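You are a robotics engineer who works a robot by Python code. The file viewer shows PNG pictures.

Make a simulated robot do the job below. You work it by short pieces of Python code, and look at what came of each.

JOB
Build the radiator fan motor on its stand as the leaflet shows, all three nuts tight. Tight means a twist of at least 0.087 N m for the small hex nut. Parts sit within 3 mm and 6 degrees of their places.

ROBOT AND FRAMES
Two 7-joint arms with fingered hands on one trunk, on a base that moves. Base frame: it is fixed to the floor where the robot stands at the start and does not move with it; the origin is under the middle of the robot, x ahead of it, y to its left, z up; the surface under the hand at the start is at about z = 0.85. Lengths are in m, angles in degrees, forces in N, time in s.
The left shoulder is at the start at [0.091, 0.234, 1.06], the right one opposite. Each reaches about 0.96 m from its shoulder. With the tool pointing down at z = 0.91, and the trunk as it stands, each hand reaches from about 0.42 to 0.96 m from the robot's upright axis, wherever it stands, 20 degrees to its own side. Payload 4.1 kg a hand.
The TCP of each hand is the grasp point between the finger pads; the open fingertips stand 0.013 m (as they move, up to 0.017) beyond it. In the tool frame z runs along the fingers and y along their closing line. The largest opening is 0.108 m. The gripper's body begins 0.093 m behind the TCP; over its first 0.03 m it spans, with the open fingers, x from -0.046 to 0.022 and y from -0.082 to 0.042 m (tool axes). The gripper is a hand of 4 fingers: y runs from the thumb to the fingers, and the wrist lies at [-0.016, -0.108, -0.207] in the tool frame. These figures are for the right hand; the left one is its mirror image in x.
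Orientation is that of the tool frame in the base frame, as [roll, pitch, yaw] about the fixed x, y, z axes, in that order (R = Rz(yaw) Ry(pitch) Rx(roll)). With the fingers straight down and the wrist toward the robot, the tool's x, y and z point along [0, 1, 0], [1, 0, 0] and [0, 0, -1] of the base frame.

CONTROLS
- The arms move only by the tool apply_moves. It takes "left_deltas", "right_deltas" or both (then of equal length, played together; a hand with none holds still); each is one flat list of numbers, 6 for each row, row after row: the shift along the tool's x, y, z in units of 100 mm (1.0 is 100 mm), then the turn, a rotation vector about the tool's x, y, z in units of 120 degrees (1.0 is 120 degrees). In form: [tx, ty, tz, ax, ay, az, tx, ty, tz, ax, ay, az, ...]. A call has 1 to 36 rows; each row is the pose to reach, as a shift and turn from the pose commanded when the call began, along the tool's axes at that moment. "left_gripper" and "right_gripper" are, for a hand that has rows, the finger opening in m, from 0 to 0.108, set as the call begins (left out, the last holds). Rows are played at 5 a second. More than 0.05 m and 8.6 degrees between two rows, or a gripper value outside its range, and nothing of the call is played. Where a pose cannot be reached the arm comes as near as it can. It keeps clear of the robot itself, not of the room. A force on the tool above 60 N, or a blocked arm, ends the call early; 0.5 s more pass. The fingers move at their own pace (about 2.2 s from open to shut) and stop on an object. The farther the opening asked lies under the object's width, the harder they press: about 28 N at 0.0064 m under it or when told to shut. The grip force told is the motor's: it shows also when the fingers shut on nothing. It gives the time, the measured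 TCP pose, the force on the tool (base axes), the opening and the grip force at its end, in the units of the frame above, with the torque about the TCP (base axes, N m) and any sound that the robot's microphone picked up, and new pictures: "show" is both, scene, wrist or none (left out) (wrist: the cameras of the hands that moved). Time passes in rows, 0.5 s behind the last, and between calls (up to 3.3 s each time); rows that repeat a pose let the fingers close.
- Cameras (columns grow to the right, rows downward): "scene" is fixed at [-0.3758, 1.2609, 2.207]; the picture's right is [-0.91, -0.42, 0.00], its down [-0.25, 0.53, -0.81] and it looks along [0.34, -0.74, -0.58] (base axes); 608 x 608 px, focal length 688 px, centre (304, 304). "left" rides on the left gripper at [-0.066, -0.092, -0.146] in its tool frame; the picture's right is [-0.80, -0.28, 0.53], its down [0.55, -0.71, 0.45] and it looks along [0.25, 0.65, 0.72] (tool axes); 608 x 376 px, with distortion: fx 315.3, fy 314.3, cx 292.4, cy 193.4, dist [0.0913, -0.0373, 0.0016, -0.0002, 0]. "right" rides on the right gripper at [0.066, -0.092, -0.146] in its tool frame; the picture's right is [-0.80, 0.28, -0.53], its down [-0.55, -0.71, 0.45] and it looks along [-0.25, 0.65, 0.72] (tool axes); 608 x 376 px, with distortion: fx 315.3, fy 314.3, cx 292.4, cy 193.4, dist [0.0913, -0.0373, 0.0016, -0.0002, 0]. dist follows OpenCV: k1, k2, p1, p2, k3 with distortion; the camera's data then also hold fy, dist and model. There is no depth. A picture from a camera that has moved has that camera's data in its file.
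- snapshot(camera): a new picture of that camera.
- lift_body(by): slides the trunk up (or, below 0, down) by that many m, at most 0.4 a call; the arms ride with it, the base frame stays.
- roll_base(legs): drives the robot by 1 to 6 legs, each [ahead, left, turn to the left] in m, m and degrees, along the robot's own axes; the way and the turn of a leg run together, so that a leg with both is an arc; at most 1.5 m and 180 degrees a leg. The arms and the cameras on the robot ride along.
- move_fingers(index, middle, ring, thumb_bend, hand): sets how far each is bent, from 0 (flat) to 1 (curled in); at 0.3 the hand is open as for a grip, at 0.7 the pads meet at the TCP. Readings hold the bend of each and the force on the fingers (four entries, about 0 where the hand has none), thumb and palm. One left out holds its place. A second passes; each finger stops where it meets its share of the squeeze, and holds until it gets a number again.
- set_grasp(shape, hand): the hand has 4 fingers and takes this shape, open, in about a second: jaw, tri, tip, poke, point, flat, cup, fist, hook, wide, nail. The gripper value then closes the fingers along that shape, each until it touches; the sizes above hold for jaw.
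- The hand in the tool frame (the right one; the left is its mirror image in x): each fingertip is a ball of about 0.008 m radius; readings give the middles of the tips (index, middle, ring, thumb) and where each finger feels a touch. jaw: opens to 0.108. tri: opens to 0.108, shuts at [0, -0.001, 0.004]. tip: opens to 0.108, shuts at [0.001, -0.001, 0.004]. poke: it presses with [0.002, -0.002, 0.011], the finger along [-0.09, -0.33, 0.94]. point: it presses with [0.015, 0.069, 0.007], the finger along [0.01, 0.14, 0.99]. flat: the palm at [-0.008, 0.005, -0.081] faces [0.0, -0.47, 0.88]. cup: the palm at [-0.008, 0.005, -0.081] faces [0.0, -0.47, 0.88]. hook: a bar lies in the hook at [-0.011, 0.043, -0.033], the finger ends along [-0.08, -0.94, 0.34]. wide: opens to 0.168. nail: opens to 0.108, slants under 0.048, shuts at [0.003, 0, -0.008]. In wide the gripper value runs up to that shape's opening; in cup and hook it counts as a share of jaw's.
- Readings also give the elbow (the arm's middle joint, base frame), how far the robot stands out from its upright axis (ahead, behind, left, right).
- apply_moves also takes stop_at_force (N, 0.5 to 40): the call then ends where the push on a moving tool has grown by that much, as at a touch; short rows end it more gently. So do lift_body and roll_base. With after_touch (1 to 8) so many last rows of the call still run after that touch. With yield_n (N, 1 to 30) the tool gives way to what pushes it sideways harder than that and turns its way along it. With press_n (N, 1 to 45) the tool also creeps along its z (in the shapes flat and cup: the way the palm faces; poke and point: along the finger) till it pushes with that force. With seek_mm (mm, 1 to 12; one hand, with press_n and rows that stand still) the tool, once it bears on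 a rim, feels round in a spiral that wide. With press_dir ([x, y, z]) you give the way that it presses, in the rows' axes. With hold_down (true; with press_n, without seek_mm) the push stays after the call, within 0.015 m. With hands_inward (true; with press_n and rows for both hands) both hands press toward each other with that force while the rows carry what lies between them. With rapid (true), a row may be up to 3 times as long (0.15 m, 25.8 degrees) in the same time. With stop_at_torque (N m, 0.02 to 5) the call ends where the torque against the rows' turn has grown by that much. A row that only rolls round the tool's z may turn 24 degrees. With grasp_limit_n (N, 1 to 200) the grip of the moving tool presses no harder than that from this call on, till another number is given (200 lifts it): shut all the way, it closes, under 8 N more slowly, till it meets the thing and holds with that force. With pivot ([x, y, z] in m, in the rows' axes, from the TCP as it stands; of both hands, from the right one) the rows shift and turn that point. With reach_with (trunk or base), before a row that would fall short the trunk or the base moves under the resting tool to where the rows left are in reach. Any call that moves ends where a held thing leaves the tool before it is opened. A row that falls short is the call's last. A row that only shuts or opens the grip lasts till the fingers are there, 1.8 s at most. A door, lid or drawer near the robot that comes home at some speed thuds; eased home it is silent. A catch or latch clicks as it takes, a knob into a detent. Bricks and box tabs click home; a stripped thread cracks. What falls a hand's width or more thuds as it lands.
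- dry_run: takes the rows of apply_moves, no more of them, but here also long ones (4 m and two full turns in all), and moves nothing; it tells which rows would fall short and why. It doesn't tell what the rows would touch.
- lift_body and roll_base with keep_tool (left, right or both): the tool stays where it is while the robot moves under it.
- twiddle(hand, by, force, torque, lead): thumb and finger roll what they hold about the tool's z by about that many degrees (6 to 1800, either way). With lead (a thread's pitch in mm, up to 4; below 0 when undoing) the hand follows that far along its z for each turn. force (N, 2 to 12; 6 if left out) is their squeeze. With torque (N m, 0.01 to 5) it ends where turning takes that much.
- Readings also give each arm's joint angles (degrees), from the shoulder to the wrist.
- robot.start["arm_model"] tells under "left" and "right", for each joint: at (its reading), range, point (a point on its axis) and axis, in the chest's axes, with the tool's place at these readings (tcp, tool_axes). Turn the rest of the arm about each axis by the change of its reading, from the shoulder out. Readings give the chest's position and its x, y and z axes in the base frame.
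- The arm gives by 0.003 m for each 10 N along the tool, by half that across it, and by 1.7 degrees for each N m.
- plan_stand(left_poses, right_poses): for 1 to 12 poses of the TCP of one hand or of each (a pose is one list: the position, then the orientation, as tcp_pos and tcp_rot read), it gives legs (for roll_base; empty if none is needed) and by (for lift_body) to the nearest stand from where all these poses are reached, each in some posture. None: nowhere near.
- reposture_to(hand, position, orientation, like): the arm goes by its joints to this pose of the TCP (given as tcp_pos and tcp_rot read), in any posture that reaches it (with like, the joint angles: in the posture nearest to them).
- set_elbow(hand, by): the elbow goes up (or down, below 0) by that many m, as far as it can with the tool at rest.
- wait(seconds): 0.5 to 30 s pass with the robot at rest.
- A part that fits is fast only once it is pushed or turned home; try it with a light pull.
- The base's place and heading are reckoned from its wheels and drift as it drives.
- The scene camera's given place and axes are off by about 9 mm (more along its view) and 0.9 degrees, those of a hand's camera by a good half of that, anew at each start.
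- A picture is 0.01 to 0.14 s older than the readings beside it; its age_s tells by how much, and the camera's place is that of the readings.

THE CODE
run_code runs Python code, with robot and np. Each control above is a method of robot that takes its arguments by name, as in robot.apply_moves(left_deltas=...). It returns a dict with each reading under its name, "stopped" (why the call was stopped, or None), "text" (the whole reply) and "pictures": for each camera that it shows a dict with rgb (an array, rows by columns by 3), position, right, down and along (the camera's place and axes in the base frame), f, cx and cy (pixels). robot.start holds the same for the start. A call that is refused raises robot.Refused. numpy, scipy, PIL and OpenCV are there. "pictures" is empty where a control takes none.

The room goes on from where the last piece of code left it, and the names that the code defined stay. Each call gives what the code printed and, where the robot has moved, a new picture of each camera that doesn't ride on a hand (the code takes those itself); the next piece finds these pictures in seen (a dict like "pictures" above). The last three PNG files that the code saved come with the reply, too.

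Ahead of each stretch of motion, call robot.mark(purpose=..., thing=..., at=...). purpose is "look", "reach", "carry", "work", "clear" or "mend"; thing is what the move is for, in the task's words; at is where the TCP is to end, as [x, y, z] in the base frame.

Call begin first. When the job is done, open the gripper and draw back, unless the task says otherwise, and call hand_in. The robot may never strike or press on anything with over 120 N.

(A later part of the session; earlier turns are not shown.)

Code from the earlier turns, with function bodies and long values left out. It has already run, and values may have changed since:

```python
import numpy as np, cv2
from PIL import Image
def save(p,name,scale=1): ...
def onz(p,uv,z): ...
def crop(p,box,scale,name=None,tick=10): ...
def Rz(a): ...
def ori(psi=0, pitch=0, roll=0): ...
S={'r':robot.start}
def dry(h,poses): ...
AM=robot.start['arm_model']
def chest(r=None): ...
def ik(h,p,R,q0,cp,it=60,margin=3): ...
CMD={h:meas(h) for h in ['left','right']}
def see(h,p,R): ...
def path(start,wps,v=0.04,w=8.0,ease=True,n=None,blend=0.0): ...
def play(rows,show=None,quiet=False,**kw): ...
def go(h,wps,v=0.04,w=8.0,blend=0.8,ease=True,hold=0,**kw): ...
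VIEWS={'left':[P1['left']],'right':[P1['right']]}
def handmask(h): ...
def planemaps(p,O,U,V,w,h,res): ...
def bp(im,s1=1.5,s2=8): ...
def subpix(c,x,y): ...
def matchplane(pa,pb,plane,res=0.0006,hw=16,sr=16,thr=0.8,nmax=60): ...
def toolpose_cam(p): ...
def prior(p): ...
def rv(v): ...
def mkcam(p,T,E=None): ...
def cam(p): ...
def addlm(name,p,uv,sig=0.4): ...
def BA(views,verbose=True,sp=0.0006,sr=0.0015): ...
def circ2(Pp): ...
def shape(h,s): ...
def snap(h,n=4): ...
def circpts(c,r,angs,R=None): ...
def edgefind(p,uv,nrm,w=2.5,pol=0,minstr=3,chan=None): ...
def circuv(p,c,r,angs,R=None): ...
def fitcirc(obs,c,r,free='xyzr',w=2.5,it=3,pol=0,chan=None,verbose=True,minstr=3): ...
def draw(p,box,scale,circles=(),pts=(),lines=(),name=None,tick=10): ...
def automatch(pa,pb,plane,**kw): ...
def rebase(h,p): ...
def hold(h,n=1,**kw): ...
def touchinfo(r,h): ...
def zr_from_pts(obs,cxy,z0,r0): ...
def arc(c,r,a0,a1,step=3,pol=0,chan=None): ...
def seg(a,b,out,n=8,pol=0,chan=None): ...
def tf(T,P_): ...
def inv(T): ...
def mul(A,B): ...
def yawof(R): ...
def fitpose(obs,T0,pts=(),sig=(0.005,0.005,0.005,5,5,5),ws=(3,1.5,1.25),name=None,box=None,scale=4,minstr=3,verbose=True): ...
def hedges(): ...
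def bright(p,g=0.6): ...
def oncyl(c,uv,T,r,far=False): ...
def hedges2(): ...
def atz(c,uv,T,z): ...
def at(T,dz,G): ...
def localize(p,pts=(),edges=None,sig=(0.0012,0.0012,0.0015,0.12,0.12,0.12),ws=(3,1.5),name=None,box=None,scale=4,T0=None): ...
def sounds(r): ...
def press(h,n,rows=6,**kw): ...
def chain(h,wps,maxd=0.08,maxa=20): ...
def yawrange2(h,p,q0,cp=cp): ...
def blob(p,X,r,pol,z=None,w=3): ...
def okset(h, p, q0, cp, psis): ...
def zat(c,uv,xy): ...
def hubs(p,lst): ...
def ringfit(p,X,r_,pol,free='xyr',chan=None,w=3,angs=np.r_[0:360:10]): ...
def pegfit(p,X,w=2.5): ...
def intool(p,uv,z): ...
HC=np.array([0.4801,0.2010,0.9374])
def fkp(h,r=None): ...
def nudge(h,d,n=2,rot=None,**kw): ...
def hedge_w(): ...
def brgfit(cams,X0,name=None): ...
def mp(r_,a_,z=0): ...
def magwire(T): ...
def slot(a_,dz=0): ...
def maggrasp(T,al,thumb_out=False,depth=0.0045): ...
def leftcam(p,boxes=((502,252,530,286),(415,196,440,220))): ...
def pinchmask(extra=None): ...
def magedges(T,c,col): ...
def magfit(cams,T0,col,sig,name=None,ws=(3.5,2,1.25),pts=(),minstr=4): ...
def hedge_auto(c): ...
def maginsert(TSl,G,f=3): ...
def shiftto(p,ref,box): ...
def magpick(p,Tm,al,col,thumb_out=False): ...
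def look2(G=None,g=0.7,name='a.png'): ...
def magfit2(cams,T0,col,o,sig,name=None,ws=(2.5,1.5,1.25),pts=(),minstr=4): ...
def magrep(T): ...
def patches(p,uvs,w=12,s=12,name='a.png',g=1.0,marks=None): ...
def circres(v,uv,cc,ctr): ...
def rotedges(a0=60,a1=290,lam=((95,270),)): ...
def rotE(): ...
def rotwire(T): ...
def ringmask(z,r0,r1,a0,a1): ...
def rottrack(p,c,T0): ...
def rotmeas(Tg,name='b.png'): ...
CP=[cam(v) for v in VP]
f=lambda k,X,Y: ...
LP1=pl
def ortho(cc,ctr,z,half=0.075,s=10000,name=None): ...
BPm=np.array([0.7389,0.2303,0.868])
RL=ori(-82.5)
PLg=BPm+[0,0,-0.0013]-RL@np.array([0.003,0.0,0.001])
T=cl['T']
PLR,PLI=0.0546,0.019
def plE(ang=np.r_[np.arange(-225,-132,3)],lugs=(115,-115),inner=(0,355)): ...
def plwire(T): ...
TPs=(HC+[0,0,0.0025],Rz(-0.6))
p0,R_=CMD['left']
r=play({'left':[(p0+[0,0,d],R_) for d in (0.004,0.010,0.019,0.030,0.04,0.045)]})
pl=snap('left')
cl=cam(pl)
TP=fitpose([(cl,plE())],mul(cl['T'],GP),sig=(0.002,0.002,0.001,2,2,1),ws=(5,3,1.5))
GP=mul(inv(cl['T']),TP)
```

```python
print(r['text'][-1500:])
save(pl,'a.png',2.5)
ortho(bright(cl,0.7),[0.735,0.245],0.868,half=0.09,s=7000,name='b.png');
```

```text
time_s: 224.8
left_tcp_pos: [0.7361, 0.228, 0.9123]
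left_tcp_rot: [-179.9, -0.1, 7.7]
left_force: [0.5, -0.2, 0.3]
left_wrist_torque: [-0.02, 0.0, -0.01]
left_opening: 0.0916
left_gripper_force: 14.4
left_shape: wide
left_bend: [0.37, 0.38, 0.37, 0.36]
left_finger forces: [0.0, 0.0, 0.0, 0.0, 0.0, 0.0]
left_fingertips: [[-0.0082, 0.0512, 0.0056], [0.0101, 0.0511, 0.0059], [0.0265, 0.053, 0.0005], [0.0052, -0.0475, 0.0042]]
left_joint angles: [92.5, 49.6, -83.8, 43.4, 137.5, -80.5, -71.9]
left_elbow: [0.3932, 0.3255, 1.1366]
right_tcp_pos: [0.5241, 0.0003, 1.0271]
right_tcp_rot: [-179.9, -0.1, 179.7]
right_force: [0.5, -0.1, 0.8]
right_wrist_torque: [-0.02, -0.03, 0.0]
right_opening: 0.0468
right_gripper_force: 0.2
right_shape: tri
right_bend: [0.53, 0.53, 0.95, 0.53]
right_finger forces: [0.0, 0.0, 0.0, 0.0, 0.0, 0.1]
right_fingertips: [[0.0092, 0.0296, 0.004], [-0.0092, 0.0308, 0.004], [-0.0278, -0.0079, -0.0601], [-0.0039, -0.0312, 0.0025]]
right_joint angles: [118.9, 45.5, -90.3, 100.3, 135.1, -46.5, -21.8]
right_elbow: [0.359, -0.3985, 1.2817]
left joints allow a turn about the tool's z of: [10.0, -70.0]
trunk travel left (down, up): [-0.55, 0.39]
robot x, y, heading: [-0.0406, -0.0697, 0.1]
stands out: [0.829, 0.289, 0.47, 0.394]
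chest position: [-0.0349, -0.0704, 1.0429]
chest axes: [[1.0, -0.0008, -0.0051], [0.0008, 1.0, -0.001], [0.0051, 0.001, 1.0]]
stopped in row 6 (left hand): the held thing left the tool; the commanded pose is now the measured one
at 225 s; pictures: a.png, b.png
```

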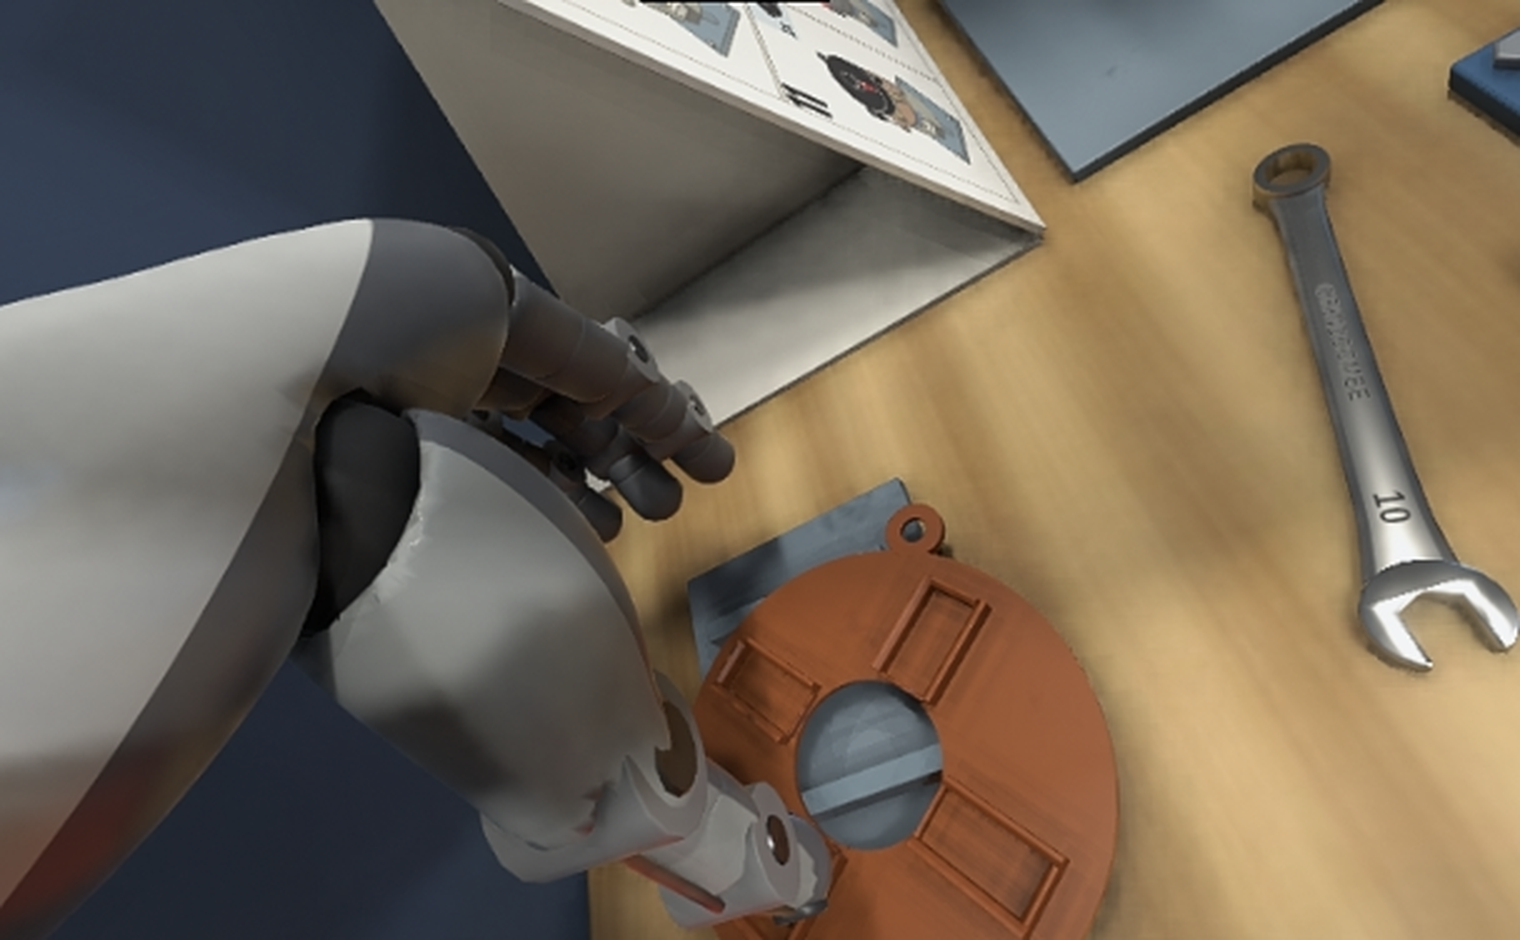

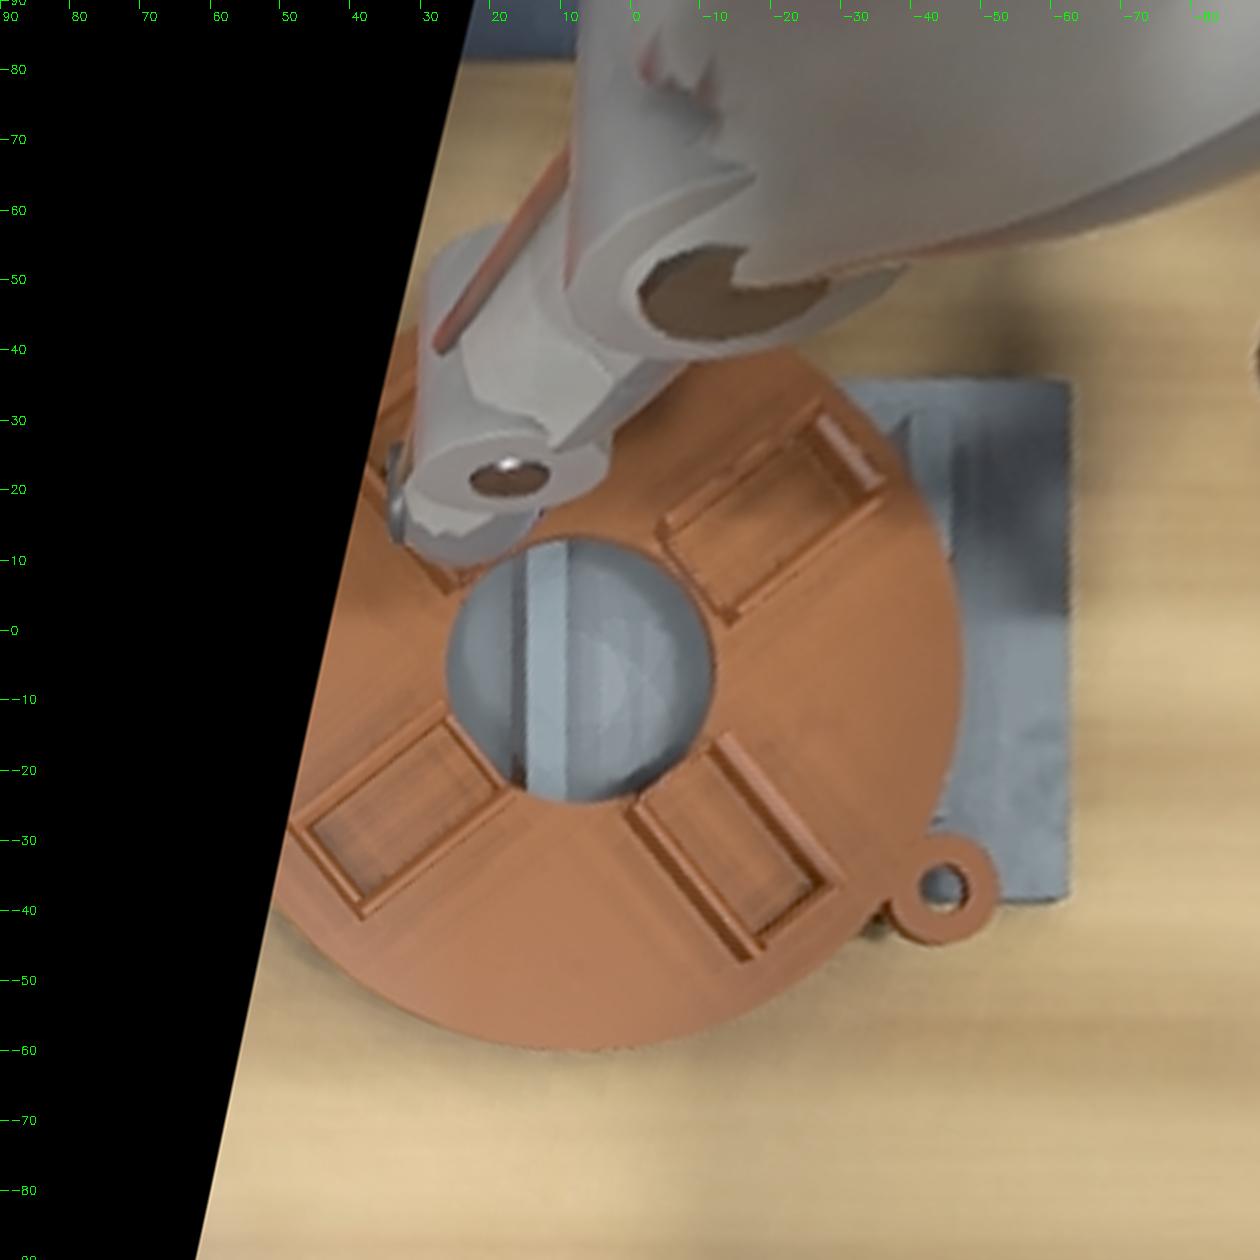

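```python
LP4=pl
TP=fitpose([(cl,[arc((0,0,0),PLR,-215,-132,3,chan=(-1,1,0)),arc((0,0,0),PLR,-100,-45,3,chan=(-1,1,0)),arc((0,0,0),PLI,50,350,5,chan=(1,0,-1)),arc(mp(0.061,-115),0.008,-215,-15,10,chan=(-1,1,0))])],(np.array([0.7295,0.2522,0.868]),Rz(-6.5)),sig=(0.003,0.003,0.001,0.5,0.5,2),ws=(4,2,1.5))
ims=[]
for z in (0.875,0.89):
    ims.append(np.hstack([ortho(cc,[0.72,0.33],z,half=0.07,s=3400) for cc in (CP[0],CP[2],CP[3],cam(VIEWS['right'][1]))]))
Image.fromarray(np.vstack(ims)).save('a.png'); print([cc['position'].round(3) for cc in (CP[0],CP[2],CP[3])])
```

```text
pose [0.7294 0.2521 0.8675] yaw -5.97 zaxis [-0.43  0.4 ] n 126 med px 0.25 sd [0.06 0.09 0.26] [0.21 0.22 0.13]
[array([0.481, 0.143, 1.28 ]), array([0.358, 0.33 , 1.226]), array([0.409, 0.265, 1.102])]
at 225 s; pictures: a.png
```

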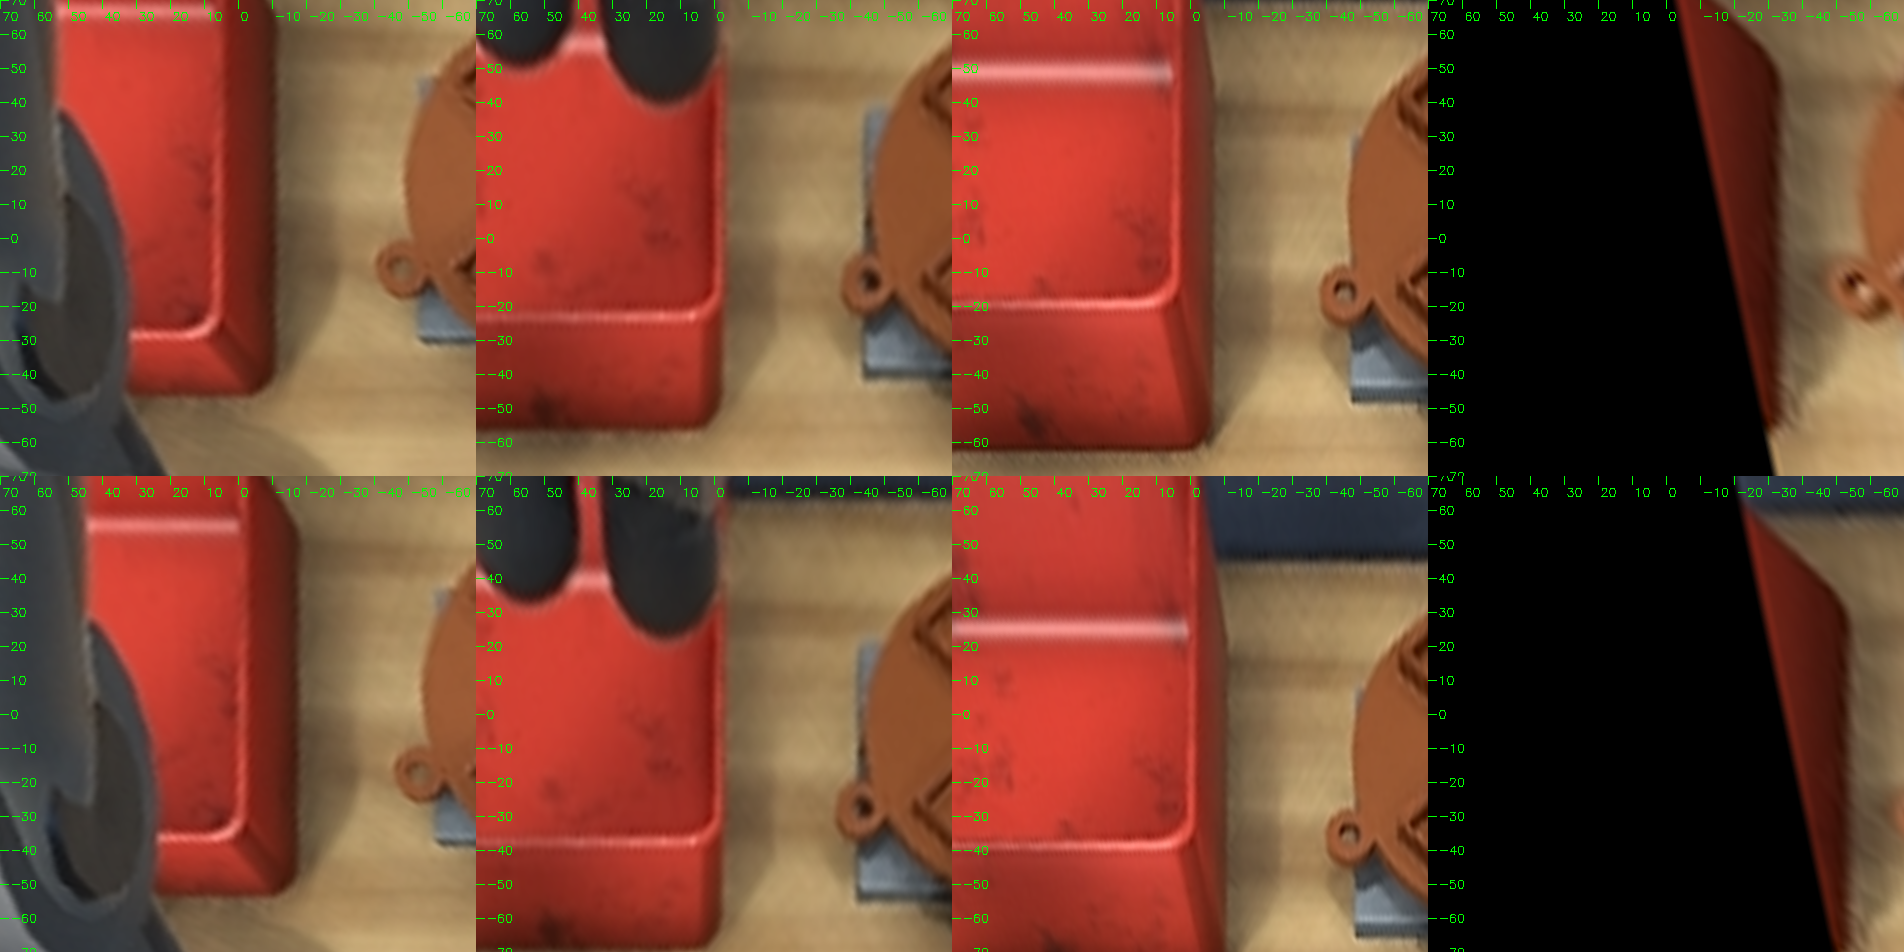

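```python
RL=ori(25,3,-1.5); PLg=np.r_[TP[0][:2],0.8655]-np.r_[(RL@np.array([0.003,-0.001,0]))[:2],0]; print(PLg)
p0,R_=CMD['left']
wps=[(p0+[-0.002,0.004,0.016],ori(-65)),(PLg+[0,0,0.06],ori(5,2,-1)),(PLg+[0,0,0.045],RL)]
ps=path(CMD['left'],wps,0.02,8,blend=0.8)+[(PLg+[0,0,0.038],RL),(PLg+[0,0,0.035],RL)]
t=dry('left',ps+[(PLg,RL)]); print(len(ps),t[:400])
q=S['r']['left_joint angles']; cp=chest()[0]
for P_,R2 in ps[::3]+[(PLg,RL),(HC+[0,0,0.05],ori(31))]:
    q,e,pts_=ik('left',P_,R2,q,cp); print(P_.round(3),'err %.4f'%e,'elbow',pts_[3].round(3),'wrist',pts_[5].round(3),q.round(0),'cam',(P_+R2@np.array([-0.066,-0.092,-0.146])).round(3))
print(AM['left']['range'])
```

```text
[0.73159848 0.24982035 0.8655    ]
17 every row is in reach
left fingertips at the last pose, as now bent (base frame): [[0.783, 0.265, 0.863], [0.775, 0.281, 0.862], [0.769, 0.298, 0.867], [0.687, 0.235, 0.858]]
[0.736 0.229 0.916] err 0.0000 elbow [0.388 0.349 1.085] wrist [0.729 0.338 1.123] [ 81.  50. -56.  51. 114. -85. -59.] cam [0.652 0.305 1.062]
[0.734 0.235 0.928] err 0.0000 elbow [0.353 0.402 1.073] wrist [0.684 0.334 1.134] [ 76.  58. -53.  71. 103. -71. -28.] cam [0.626 0.273 1.073]
[0.733 0.24  0.927] err 0.0000 elbow [0.328 0.43  1.075] wrist [0.647 0.314 1.132] [ 74.  64. -57.  85.  88. -61.   5.] cam [0.618 0.235 1.071]
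[0.732 0.246 0.926] err 0.0000 elbow [0.32  0.439 1.081] wrist [0.622 0.283 1.13 ] [ 74.  66. -63.  93.  70. -62.  39.] cam [0.627 0.198 1.07 ]
[0.732 0.25  0.919] err 0.0000 elbow [0.328 0.43  1.088] wrist [0.613 0.242 1.121] [ 77.  65. -70.  96.  58. -70.  69.] cam [0.651 0.165 1.062]
[0.732 0.25  0.904] err 0.0000 elbow [0.337 0.42  1.093] wrist [0.615 0.219 1.104] [ 79.  63. -76.  97.  55. -75.  83.] cam [0.668 0.151 1.046]
[0.732 0.25  0.866] err 0.0000 elbow [0.338 0.421 1.074] wrist [0.615 0.219 1.066] [ 76.  62. -77.  97.  52. -72.  85.] cam [0.668 0.151 1.008]
[0.48  0.201 0.987] err 0.0129 elbow [0.272 0.475 1.111] wrist [0.388 0.163 1.197] [  73.   75.  -48.  141.   74. -111.  108.] cam [0.435 0.097 1.133]
[[-66.0, 170.0], [-23.0, 147.0], [-147.0, 147.0], [2.0, 144.0], [-164.0, 164.0], [-115.0, 115.0], [-172.0, 172.0]]
at 225 s; pictures: scene
```

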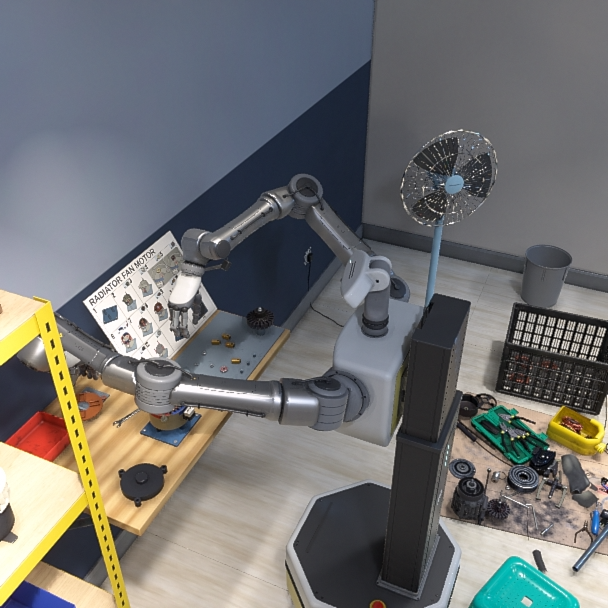

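```python
Rs=ori(31,3,-1.5)
full=[(PLg+[0,0,0.05],RL),(PLg,RL),(PLg+[0,0,0.13],RL),(HC+[0,0,0.06],Rs),(HC+[0,0,0.0],Rs)]
print(chain('left',full,0.05,15))
pp=path(CMD['left'],full,0.05,15,ease=False); print(len(pp)); print(dry('left',pp))
```

```text
left hand would fall short: row 17, 18 (row 17: joint 4 at its end (1 is at the shoulder); short by 0.006 m and 0.0 degrees; another posture of the arm reaches the last pose; with reach_with the robot looks for a place from which the rows are in reach)
18
left hand would fall short: row 17, 18 (row 17: joint 4 at its end (1 is at the shoulder); short by 0.006 m and 0.0 degrees; another posture of the arm reaches the last pose; with reach_with the robot looks for a place from which the rows are in reach)
left fingertips at the last pose, as now bent (base frame): [[0.529, 0.221, 0.935], [0.52, 0.237, 0.934], [0.513, 0.252, 0.939], [0.438, 0.182, 0.93]]
at 225 s; pictures: scene
```

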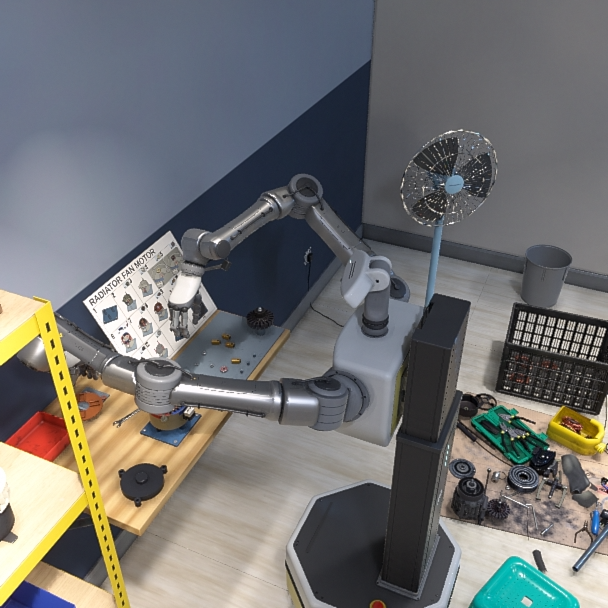

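```python
q0=np.array([76,62,-77,97,52,-72,85.]); cp=chest()[0]
for dz in (-0.12,-0.06,0,0.1,0.2,0.3):
    row=[]
    for psi in (31,37,43):
        q=q0.copy(); worst=0
        for P_ in ([0.66,0.23,1.0],[0.58,0.22,1.0],[0.52,0.21,1.0],HC+[0,0,0.06],HC+[0,0,0.03],HC):
            q,e,pts_=ik('left',np.array(P_),ori(psi,3,-1.5),q,cp+[0,0,dz],margin=2); worst=max(worst,e)
        row.append('%d: e%.3f j4 %d j6 %d el%s'%(psi,worst,q[3],q[5],pts_[3].round(2)))
    print(dz,row)
```

```text
-0.12 ['31: e0.000 j4 140 j6 -90 el[0.2  0.46 1.14]', '37: e0.000 j4 139 j6 -92 el[0.21 0.45 1.16]', '43: e0.000 j4 138 j6 -94 el[0.21 0.43 1.17]']
-0.06 ['31: e0.023 j4 142 j6 -67 el[0.18 0.41 1.28]', '37: e0.016 j4 142 j6 -70 el[0.19 0.4  1.28]', '43: e0.007 j4 142 j6 -75 el[0.2  0.39 1.28]']
0 ['31: e0.034 j4 142 j6 -113 el[0.27 0.48 1.05]', '37: e0.041 j4 142 j6 -66 el[0.22 0.39 1.33]', '43: e0.031 j4 142 j6 -69 el[0.23 0.37 1.34]']
0.1 ['31: e0.037 j4 142 j6 -113 el[0.26 0.47 1.04]', '37: e0.035 j4 142 j6 -113 el[0.27 0.47 1.08]', '43: e0.031 j4 142 j6 -113 el[0.29 0.47 1.12]']
0.2 ['31: e0.006 j4 139 j6 -100 el[0.25 0.48 1.14]', '37: e0.008 j4 139 j6 -100 el[0.27 0.47 1.18]', '43: e0.007 j4 139 j6 -100 el[0.3  0.46 1.22]']
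0.3 ['31: e0.000 j4 128 j6 -93 el[0.22 0.46 1.17]', '37: e0.000 j4 128 j6 -96 el[0.24 0.46 1.19]', '43: e0.000 j4 128 j6 -99 el[0.27 0.45 1.21]']
at 225 s; pictures: none, as the robot has not moved
```

```python
c1=cam(LP1); print('leaflet corner',onz(c1,np.array([[421.5,93.0],[241,199.5]]),0.849).round(3))
for psi in (30,33,36):
    RL=ori(psi,3,-1.5); PLg=np.r_[TP[0][:2],0.8655]-np.r_[(RL@np.array([0.009,-0.001,0]))[:2],0]
    Rs=Rz(5.4)@RL; Ps=HC-np.r_[(Rs@np.array([0.009,-0.001,0]))[:2],0]
    for back in (0.008,):
        full=[(PLg+[0,0,0.05],RL),(PLg,RL),(PLg+[0,0,0.13],RL),(Ps+[0,0,0.06],Rs),(Ps,Rs),(Ps-[back,0,0.002],Rs)]
        print(psi,PLg.round(4),'cam',(PLg+RL@np.array([-0.066,-0.092,-0.146])).round(3),chain('left',full,0.05,15)[:140])
```

```text
leaflet corner [[0.629 0.11  0.849]
 [0.822 0.112 0.849]]
30 [0.7348 0.2448 0.8655] cam [0.68  0.141 1.008] left hand would fall short: row 18 (row 18: joint 3, 4 at its end (1 is at the shoulder); short by 0.033 m and 0.0 degrees; another posture 
33 [0.7352 0.2451 0.8655] cam [0.685 0.139 1.008] left hand would fall short: row 18 (row 18: joint 3, 4 at its end (1 is at the shoulder); short by 0.023 m and 0.0 degrees; another posture 
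36 [0.7355 0.2454 0.8655] cam [0.691 0.137 1.008] left hand would fall short: row 18 (row 18: joint 3, 4 at its end (1 is at the shoulder); short by 0.018 m and 0.0 degrees; another posture
at 225 s; pictures: scene
```

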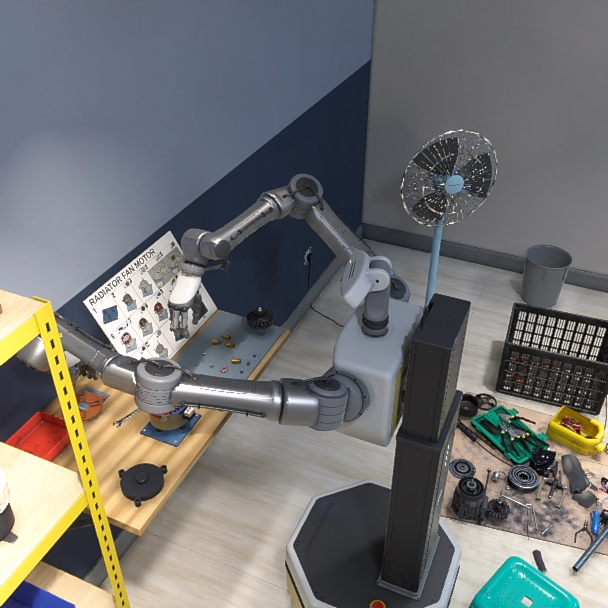

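```python
RL=ori(34,2.5,-2); PLg=np.r_[TP[0][:2],0.864]-np.r_[(RL@np.array([0.008,-0.001,0]))[:2],0]; print(PLg)
p0,R_=CMD['left']
wps=[(p0+[-0.002,0.003,0.016],ori(-65)),(PLg+[0,0,0.062],ori(15,2,-1)),(PLg+[0,0,0.045],RL)]
ps=path(CMD['left'],wps,0.02,8.3,blend=0.8)+[(PLg+[0,0,0.037],RL),(PLg+[0,0,0.033],RL)]
t=dry('left',ps+[(PLg,RL)]); print(len(ps),t[:60]); assert t.startswith('every row')
robot.mark(purpose='mend',thing='brush plate',at=PLg.tolist())
r=play({'left':ps},left_gripper=0.124); touchinfo(r,'left')
pl=snap('left'); cl=cam(pl); LP5=pl; p=snap('right')
Image.fromarray(np.vstack([crop(p,(0,0,608,376),2,tick=20),draw(cl,(0,0,608,376),2,lines=plwire(TP),tick=20)])).save('a.png')
```

```text
[0.73471869 0.24604163 0.864     ]
18 every row is in reach
left fingertips at the last pose, as n
t=229.4 stopped=None
 left p=[0.7369, 0.2465, 0.8971] rpy=[177.5, 2.0, 123.9] psi=34.0 F=[0.1, -0.3, 0.0] T=[-0.08, -0.02, -0.01] open=0.1241 gf=0.0 elbow=[0.3405, 0.3535, 1.2281] q=[110.8, 58.7, -123.7, 96.6, 69.5, -55.1, 104.4]
  left joints allow a turn about the tool's z of: [50.0, -90.0]
  meas-cmd left [2.2 0.5 0.1] [-0.    0.   -0.01]
 tips [[-0.0077, 0.0684, -0.0007], [0.0104, 0.0705, -0.0006], [0.0275, 0.0698, -0.0041], [0.008, -0.069, -0.0036]] ff [0.1, 0.1, 0.0, 0.1, 0.0, 0.0] bend [0.27, 0.26, 0.25, 0.11]
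at 229 s; pictures: scene, a.png
```

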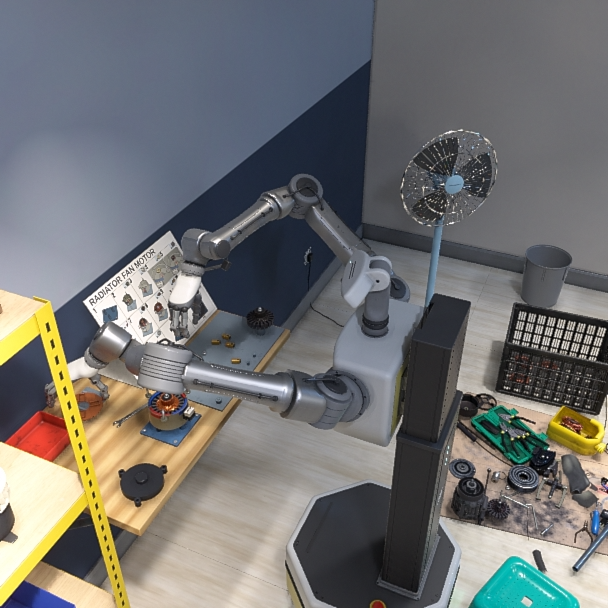

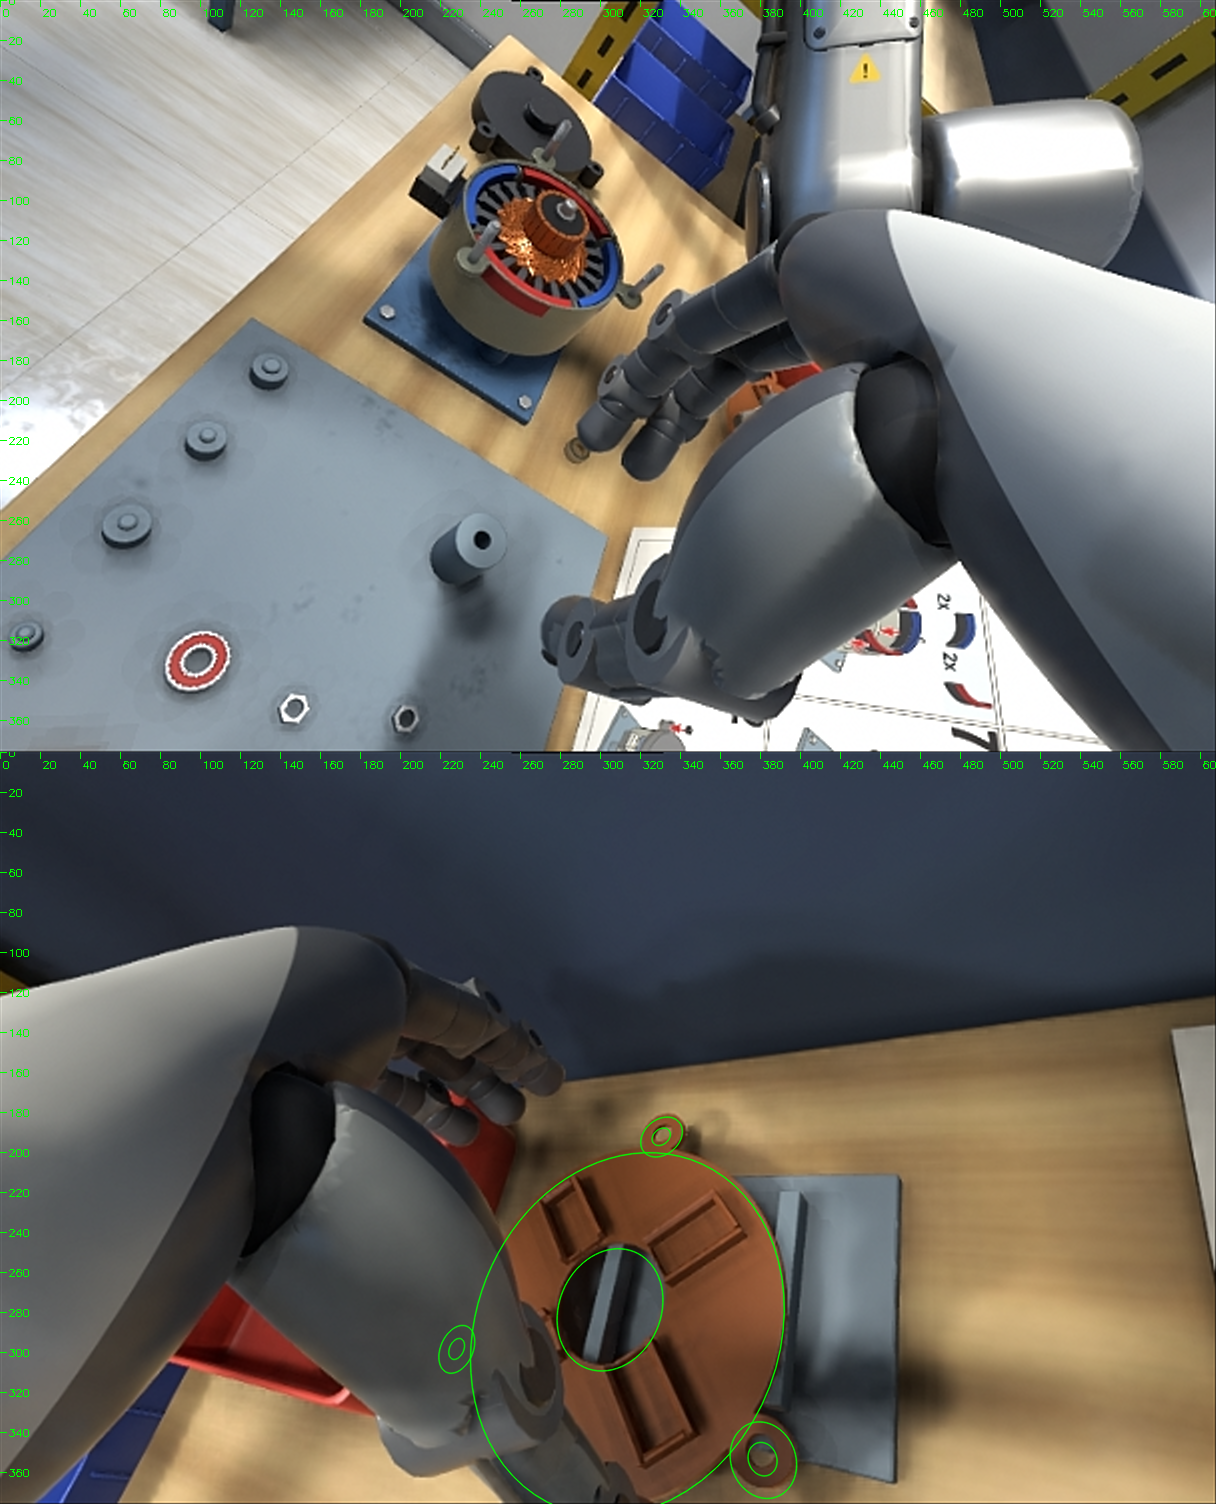

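```python
def plE2():
    return [arc((0,0,0),PLR,-100,-12,3,chan=(-1,1,0)),arc((0,0,0),PLR,-150,-128,3,chan=(-1,1,0)),arc((0,0,0),PLR,12,60,3,chan=(-1,1,0)),arc((0,0,0),PLI,-130,100,5,chan=(1,0,-1)),arc(mp(0.061,0),0.008,-100,100,10,chan=(-1,1,0)),arc(mp(0.061,-115),0.008,-215,-15,10,chan=(-1,1,0)),arc(mp(0.061,-115),0.0035,0,350,15,chan=(1,0,-1))]
cb=bright(cl,0.7)
TP=fitpose([(cb,plE2())],TP,sig=(0.003,0.003,0.001,0.3,0.3,1),ws=(4,2,1.5))
T=cl['T']; print((T[0]-CMD['left'][0])*1000)
CMD['left']=(T[0]*0.7+0.3*CMD['left'][0],CMD['left'][1])
PLg=np.r_[TP[0][:2],TP[0][2]-0.0037]-np.r_[(RL@np.array([0.008,-0.001,0]))[:2],0]; print(PLg)
r=go('left',[(PLg+[0,0,0.016],RL),(PLg+[0,0,0.005],RL),(PLg,RL)],v=0.008,stop_at_force=5); touchinfo(r,'left')
pl=snap('left'); cl=cam(pl); LP6=pl; cb=bright(cl,0.7)
TP=fitpose([(cb,plE2())],TP,sig=(0.003,0.003,0.0015,0.3,0.3,1),ws=(5,2,1.5))
print('in tool',tf(inv(cl['T']),TP[0]).round(4))
draw(bright(cl,0.6),(180,120,440,376),5,lines=plwire(TP),name='a.png');
```

```text
pose [0.7316 0.2523 0.8669] yaw -6.42 zaxis [-0.54 -0.11] n 152 med px 0.31 sd [0.09 0.11 0.24] [0.17 0.16 0.08]
[ 1.5725898   0.46345428 -1.00504043]
[0.73689924 0.24619394 0.86315408]
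t=231.2 stopped=None
 left p=[0.7372, 0.2486, 0.8641] rpy=[177.5, 1.9, 123.8] psi=33.9 F=[0.4, 0.1, -0.1] T=[0.0, -0.02, 0.02] open=0.1241 gf=0.0 elbow=[0.3514, 0.3529, 1.2111] q=[107.3, 57.8, -123.6, 96.2, 65.9, -54.0, 107.3]
  left joints allow a turn about the tool's z of: [50.0, -90.0]
  meas-cmd left [0.3 2.4 0.9] [ 0.08  0.06 -0.11]
 tips [[-0.0077, 0.0684, -0.0007], [0.0104, 0.0705, -0.0006], [0.0275, 0.0698, -0.0041], [0.008, -0.069, -0.0036]] ff [0.0, 0.1, 0.0, 0.1, 0.0, 0.0] bend [0.27, 0.26, 0.25, 0.11]
pose [0.7301 0.2535 0.8675] yaw -6.23 zaxis [-0.08 -0.41] n 135 med px 0.32 sd [0.09 0.12 0.21] [0.16 0.15 0.08]
in tool [[ 0.0078 -0.003  -0.0045]]
at 231 s; pictures: scene, a.png
```

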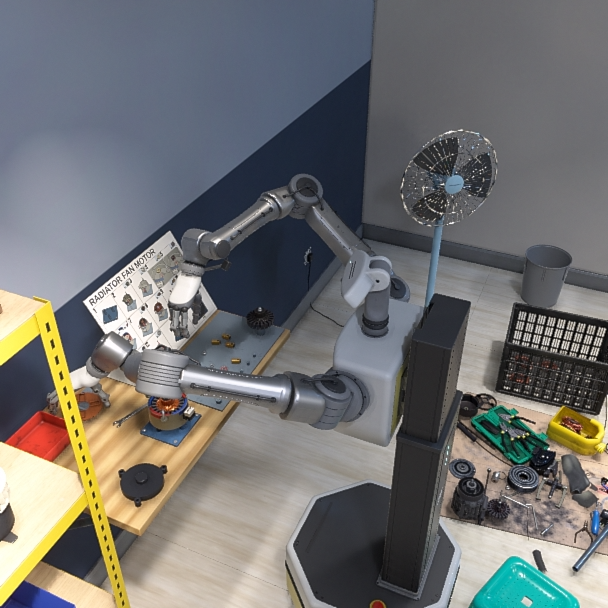

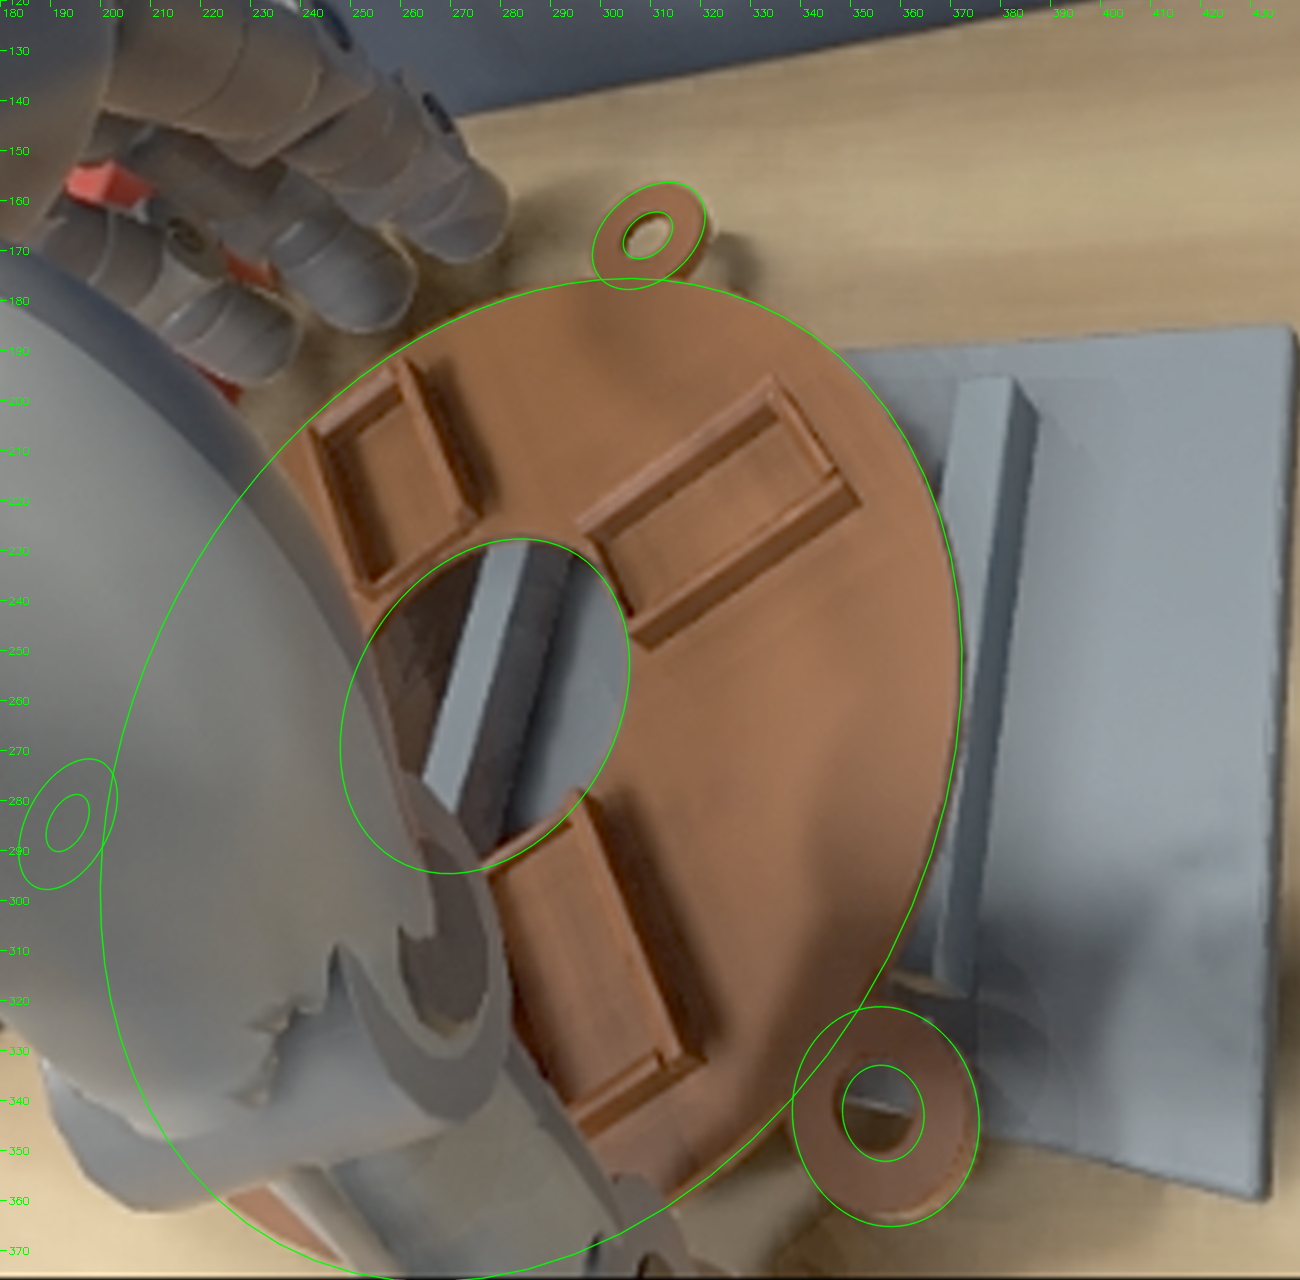

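```python
r=hold('left',1,left_gripper=0.09,grasp_limit_n=9); touchinfo(r,'left')
pl=snap('left'); cl=cam(pl); LP7=pl; cb=bright(cl,0.7)
TP=fitpose([(cb,plE2())],TP,sig=(0.003,0.003,0.0015,2,2,1),ws=(5,2,1.5))
GP=mul(inv(cl['T']),TP); print('in tool',GP[0].round(4))
draw(bright(cl,0.6),(180,120,440,376),5,lines=plwire(TP),name='a.png');
```

```text
t=232.6 stopped=None
 left p=[0.7377, 0.2473, 0.8654] rpy=[177.6, 2.0, 124.0] psi=34.1 F=[0.9, 0.5, 1.7] T=[-0.03, 0.09, 0.01] open=0.1037 gf=8.9 elbow=[0.3514, 0.3529, 1.2111] q=[107.3, 57.8, -123.6, 96.1, 66.0, -54.0, 107.2]
  left_mean force: [0.01, -0.06, 0.09]
  left_touch: [[-0.0076, 0.0546, -0.0009], [0.01, 0.0554, 0.0013], [0.0258, 0.0525, 0.0001], [0.0056, -0.053, -0.005]]
  right_mean force: [0.19, -0.1, -0.2]
  left joints allow a turn about the tool's z of: [50.0, -90.0]
  meas-cmd left [0.8 1.1 2.2] [-0.06  0.08  0.08]
 tips [[-0.0082, 0.061, 0.0044], [0.0103, 0.0615, 0.0042], [0.0279, 0.059, 0.0001], [0.0074, -0.0603, 0.0018]] ff [5.1, 3.9, 1.2, 0.1, 9.6, 0.0] bend [0.31, 0.31, 0.33, 0.31]
pose [0.7327 0.2543 0.8692] yaw -5.32 zaxis [-0.87  0.62] n 106 med px 0.41 sd [0.15 0.17 0.31] [0.19 0.2  0.13]
in tool [ 0.0074  0.0002 -0.0048]
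at 233 s; pictures: scene, a.png
```

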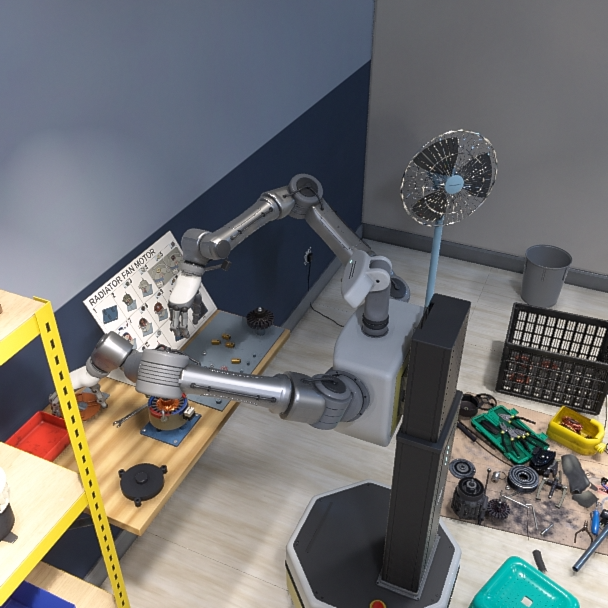

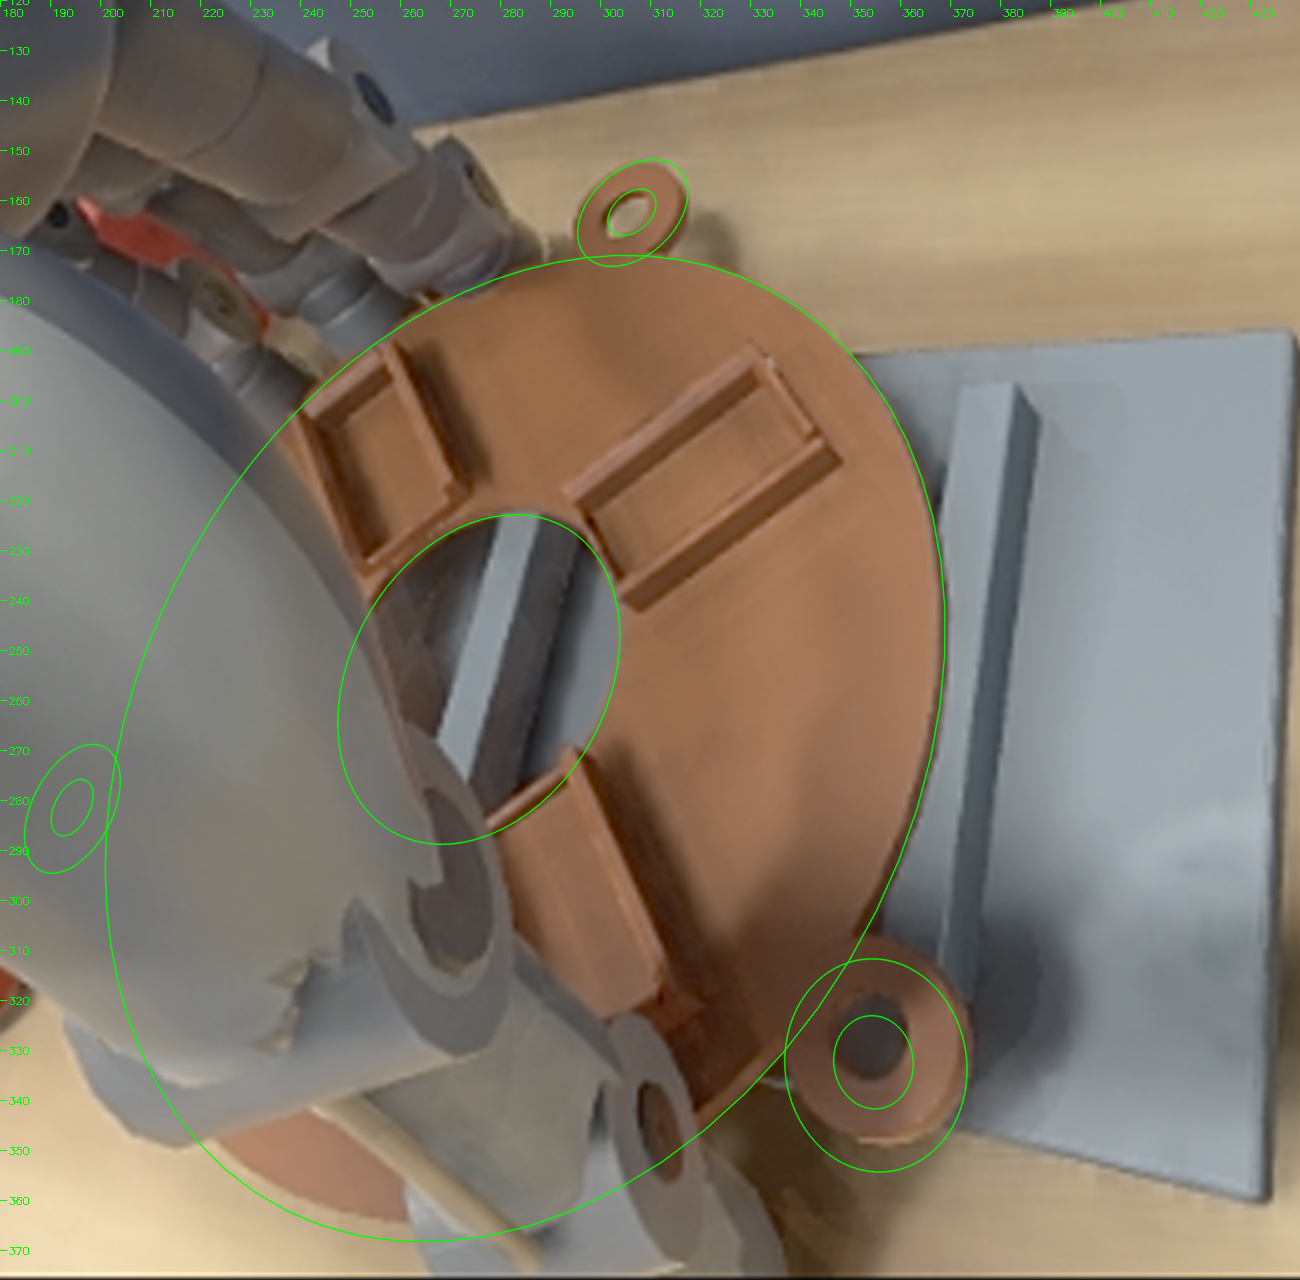

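```python
robot.mark(purpose='carry',thing='brush plate',at=[0.486,0.195,0.937])
p0,R_=CMD['left']
r=play({'left':[(p0+[0,0,d],R_) for d in (0.003,0.007,0.011,0.014)]}); touchinfo(r,'left')
pl=snap('left'); cl=cam(pl); LP8=pl; cb=bright(cl,0.7)
draw(bright(cl,0.6),(180,120,440,376),5,lines=plwire(mul(cl['T'],GP)),name='a.png');
```

```text
t=233.8 stopped=None
 left p=[0.7374, 0.2475, 0.8777] rpy=[177.6, 2.0, 124.0] psi=34.1 F=[-0.2, 0.4, -0.7] T=[0.02, -0.02, -0.01] open=0.1036 gf=9.1 elbow=[0.3494, 0.3508, 1.218] q=[109.3, 57.8, -124.3, 96.1, 67.9, -54.0, 106.1]
  left_touch: [[-0.0073, 0.054, -0.001], [0.0103, 0.0564, 0.0014], [0.0245, 0.0519, -0.0003], [0.0057, -0.0534, -0.0043]]
  left joints allow a turn about the tool's z of: [50.0, -90.0]
  meas-cmd left [0.5 1.3 0.5] [-0.06  0.08  0.08]
 tips [[-0.0089, 0.0606, 0.0036], [0.0098, 0.0606, 0.0035], [0.0265, 0.0584, 0.0], [0.0073, -0.0608, 0.0022]] ff [4.8, 3.8, 1.8, 0.1, 9.9, 0.1] bend [0.31, 0.31, 0.33, 0.31]
at 234 s; pictures: scene, a.png
```

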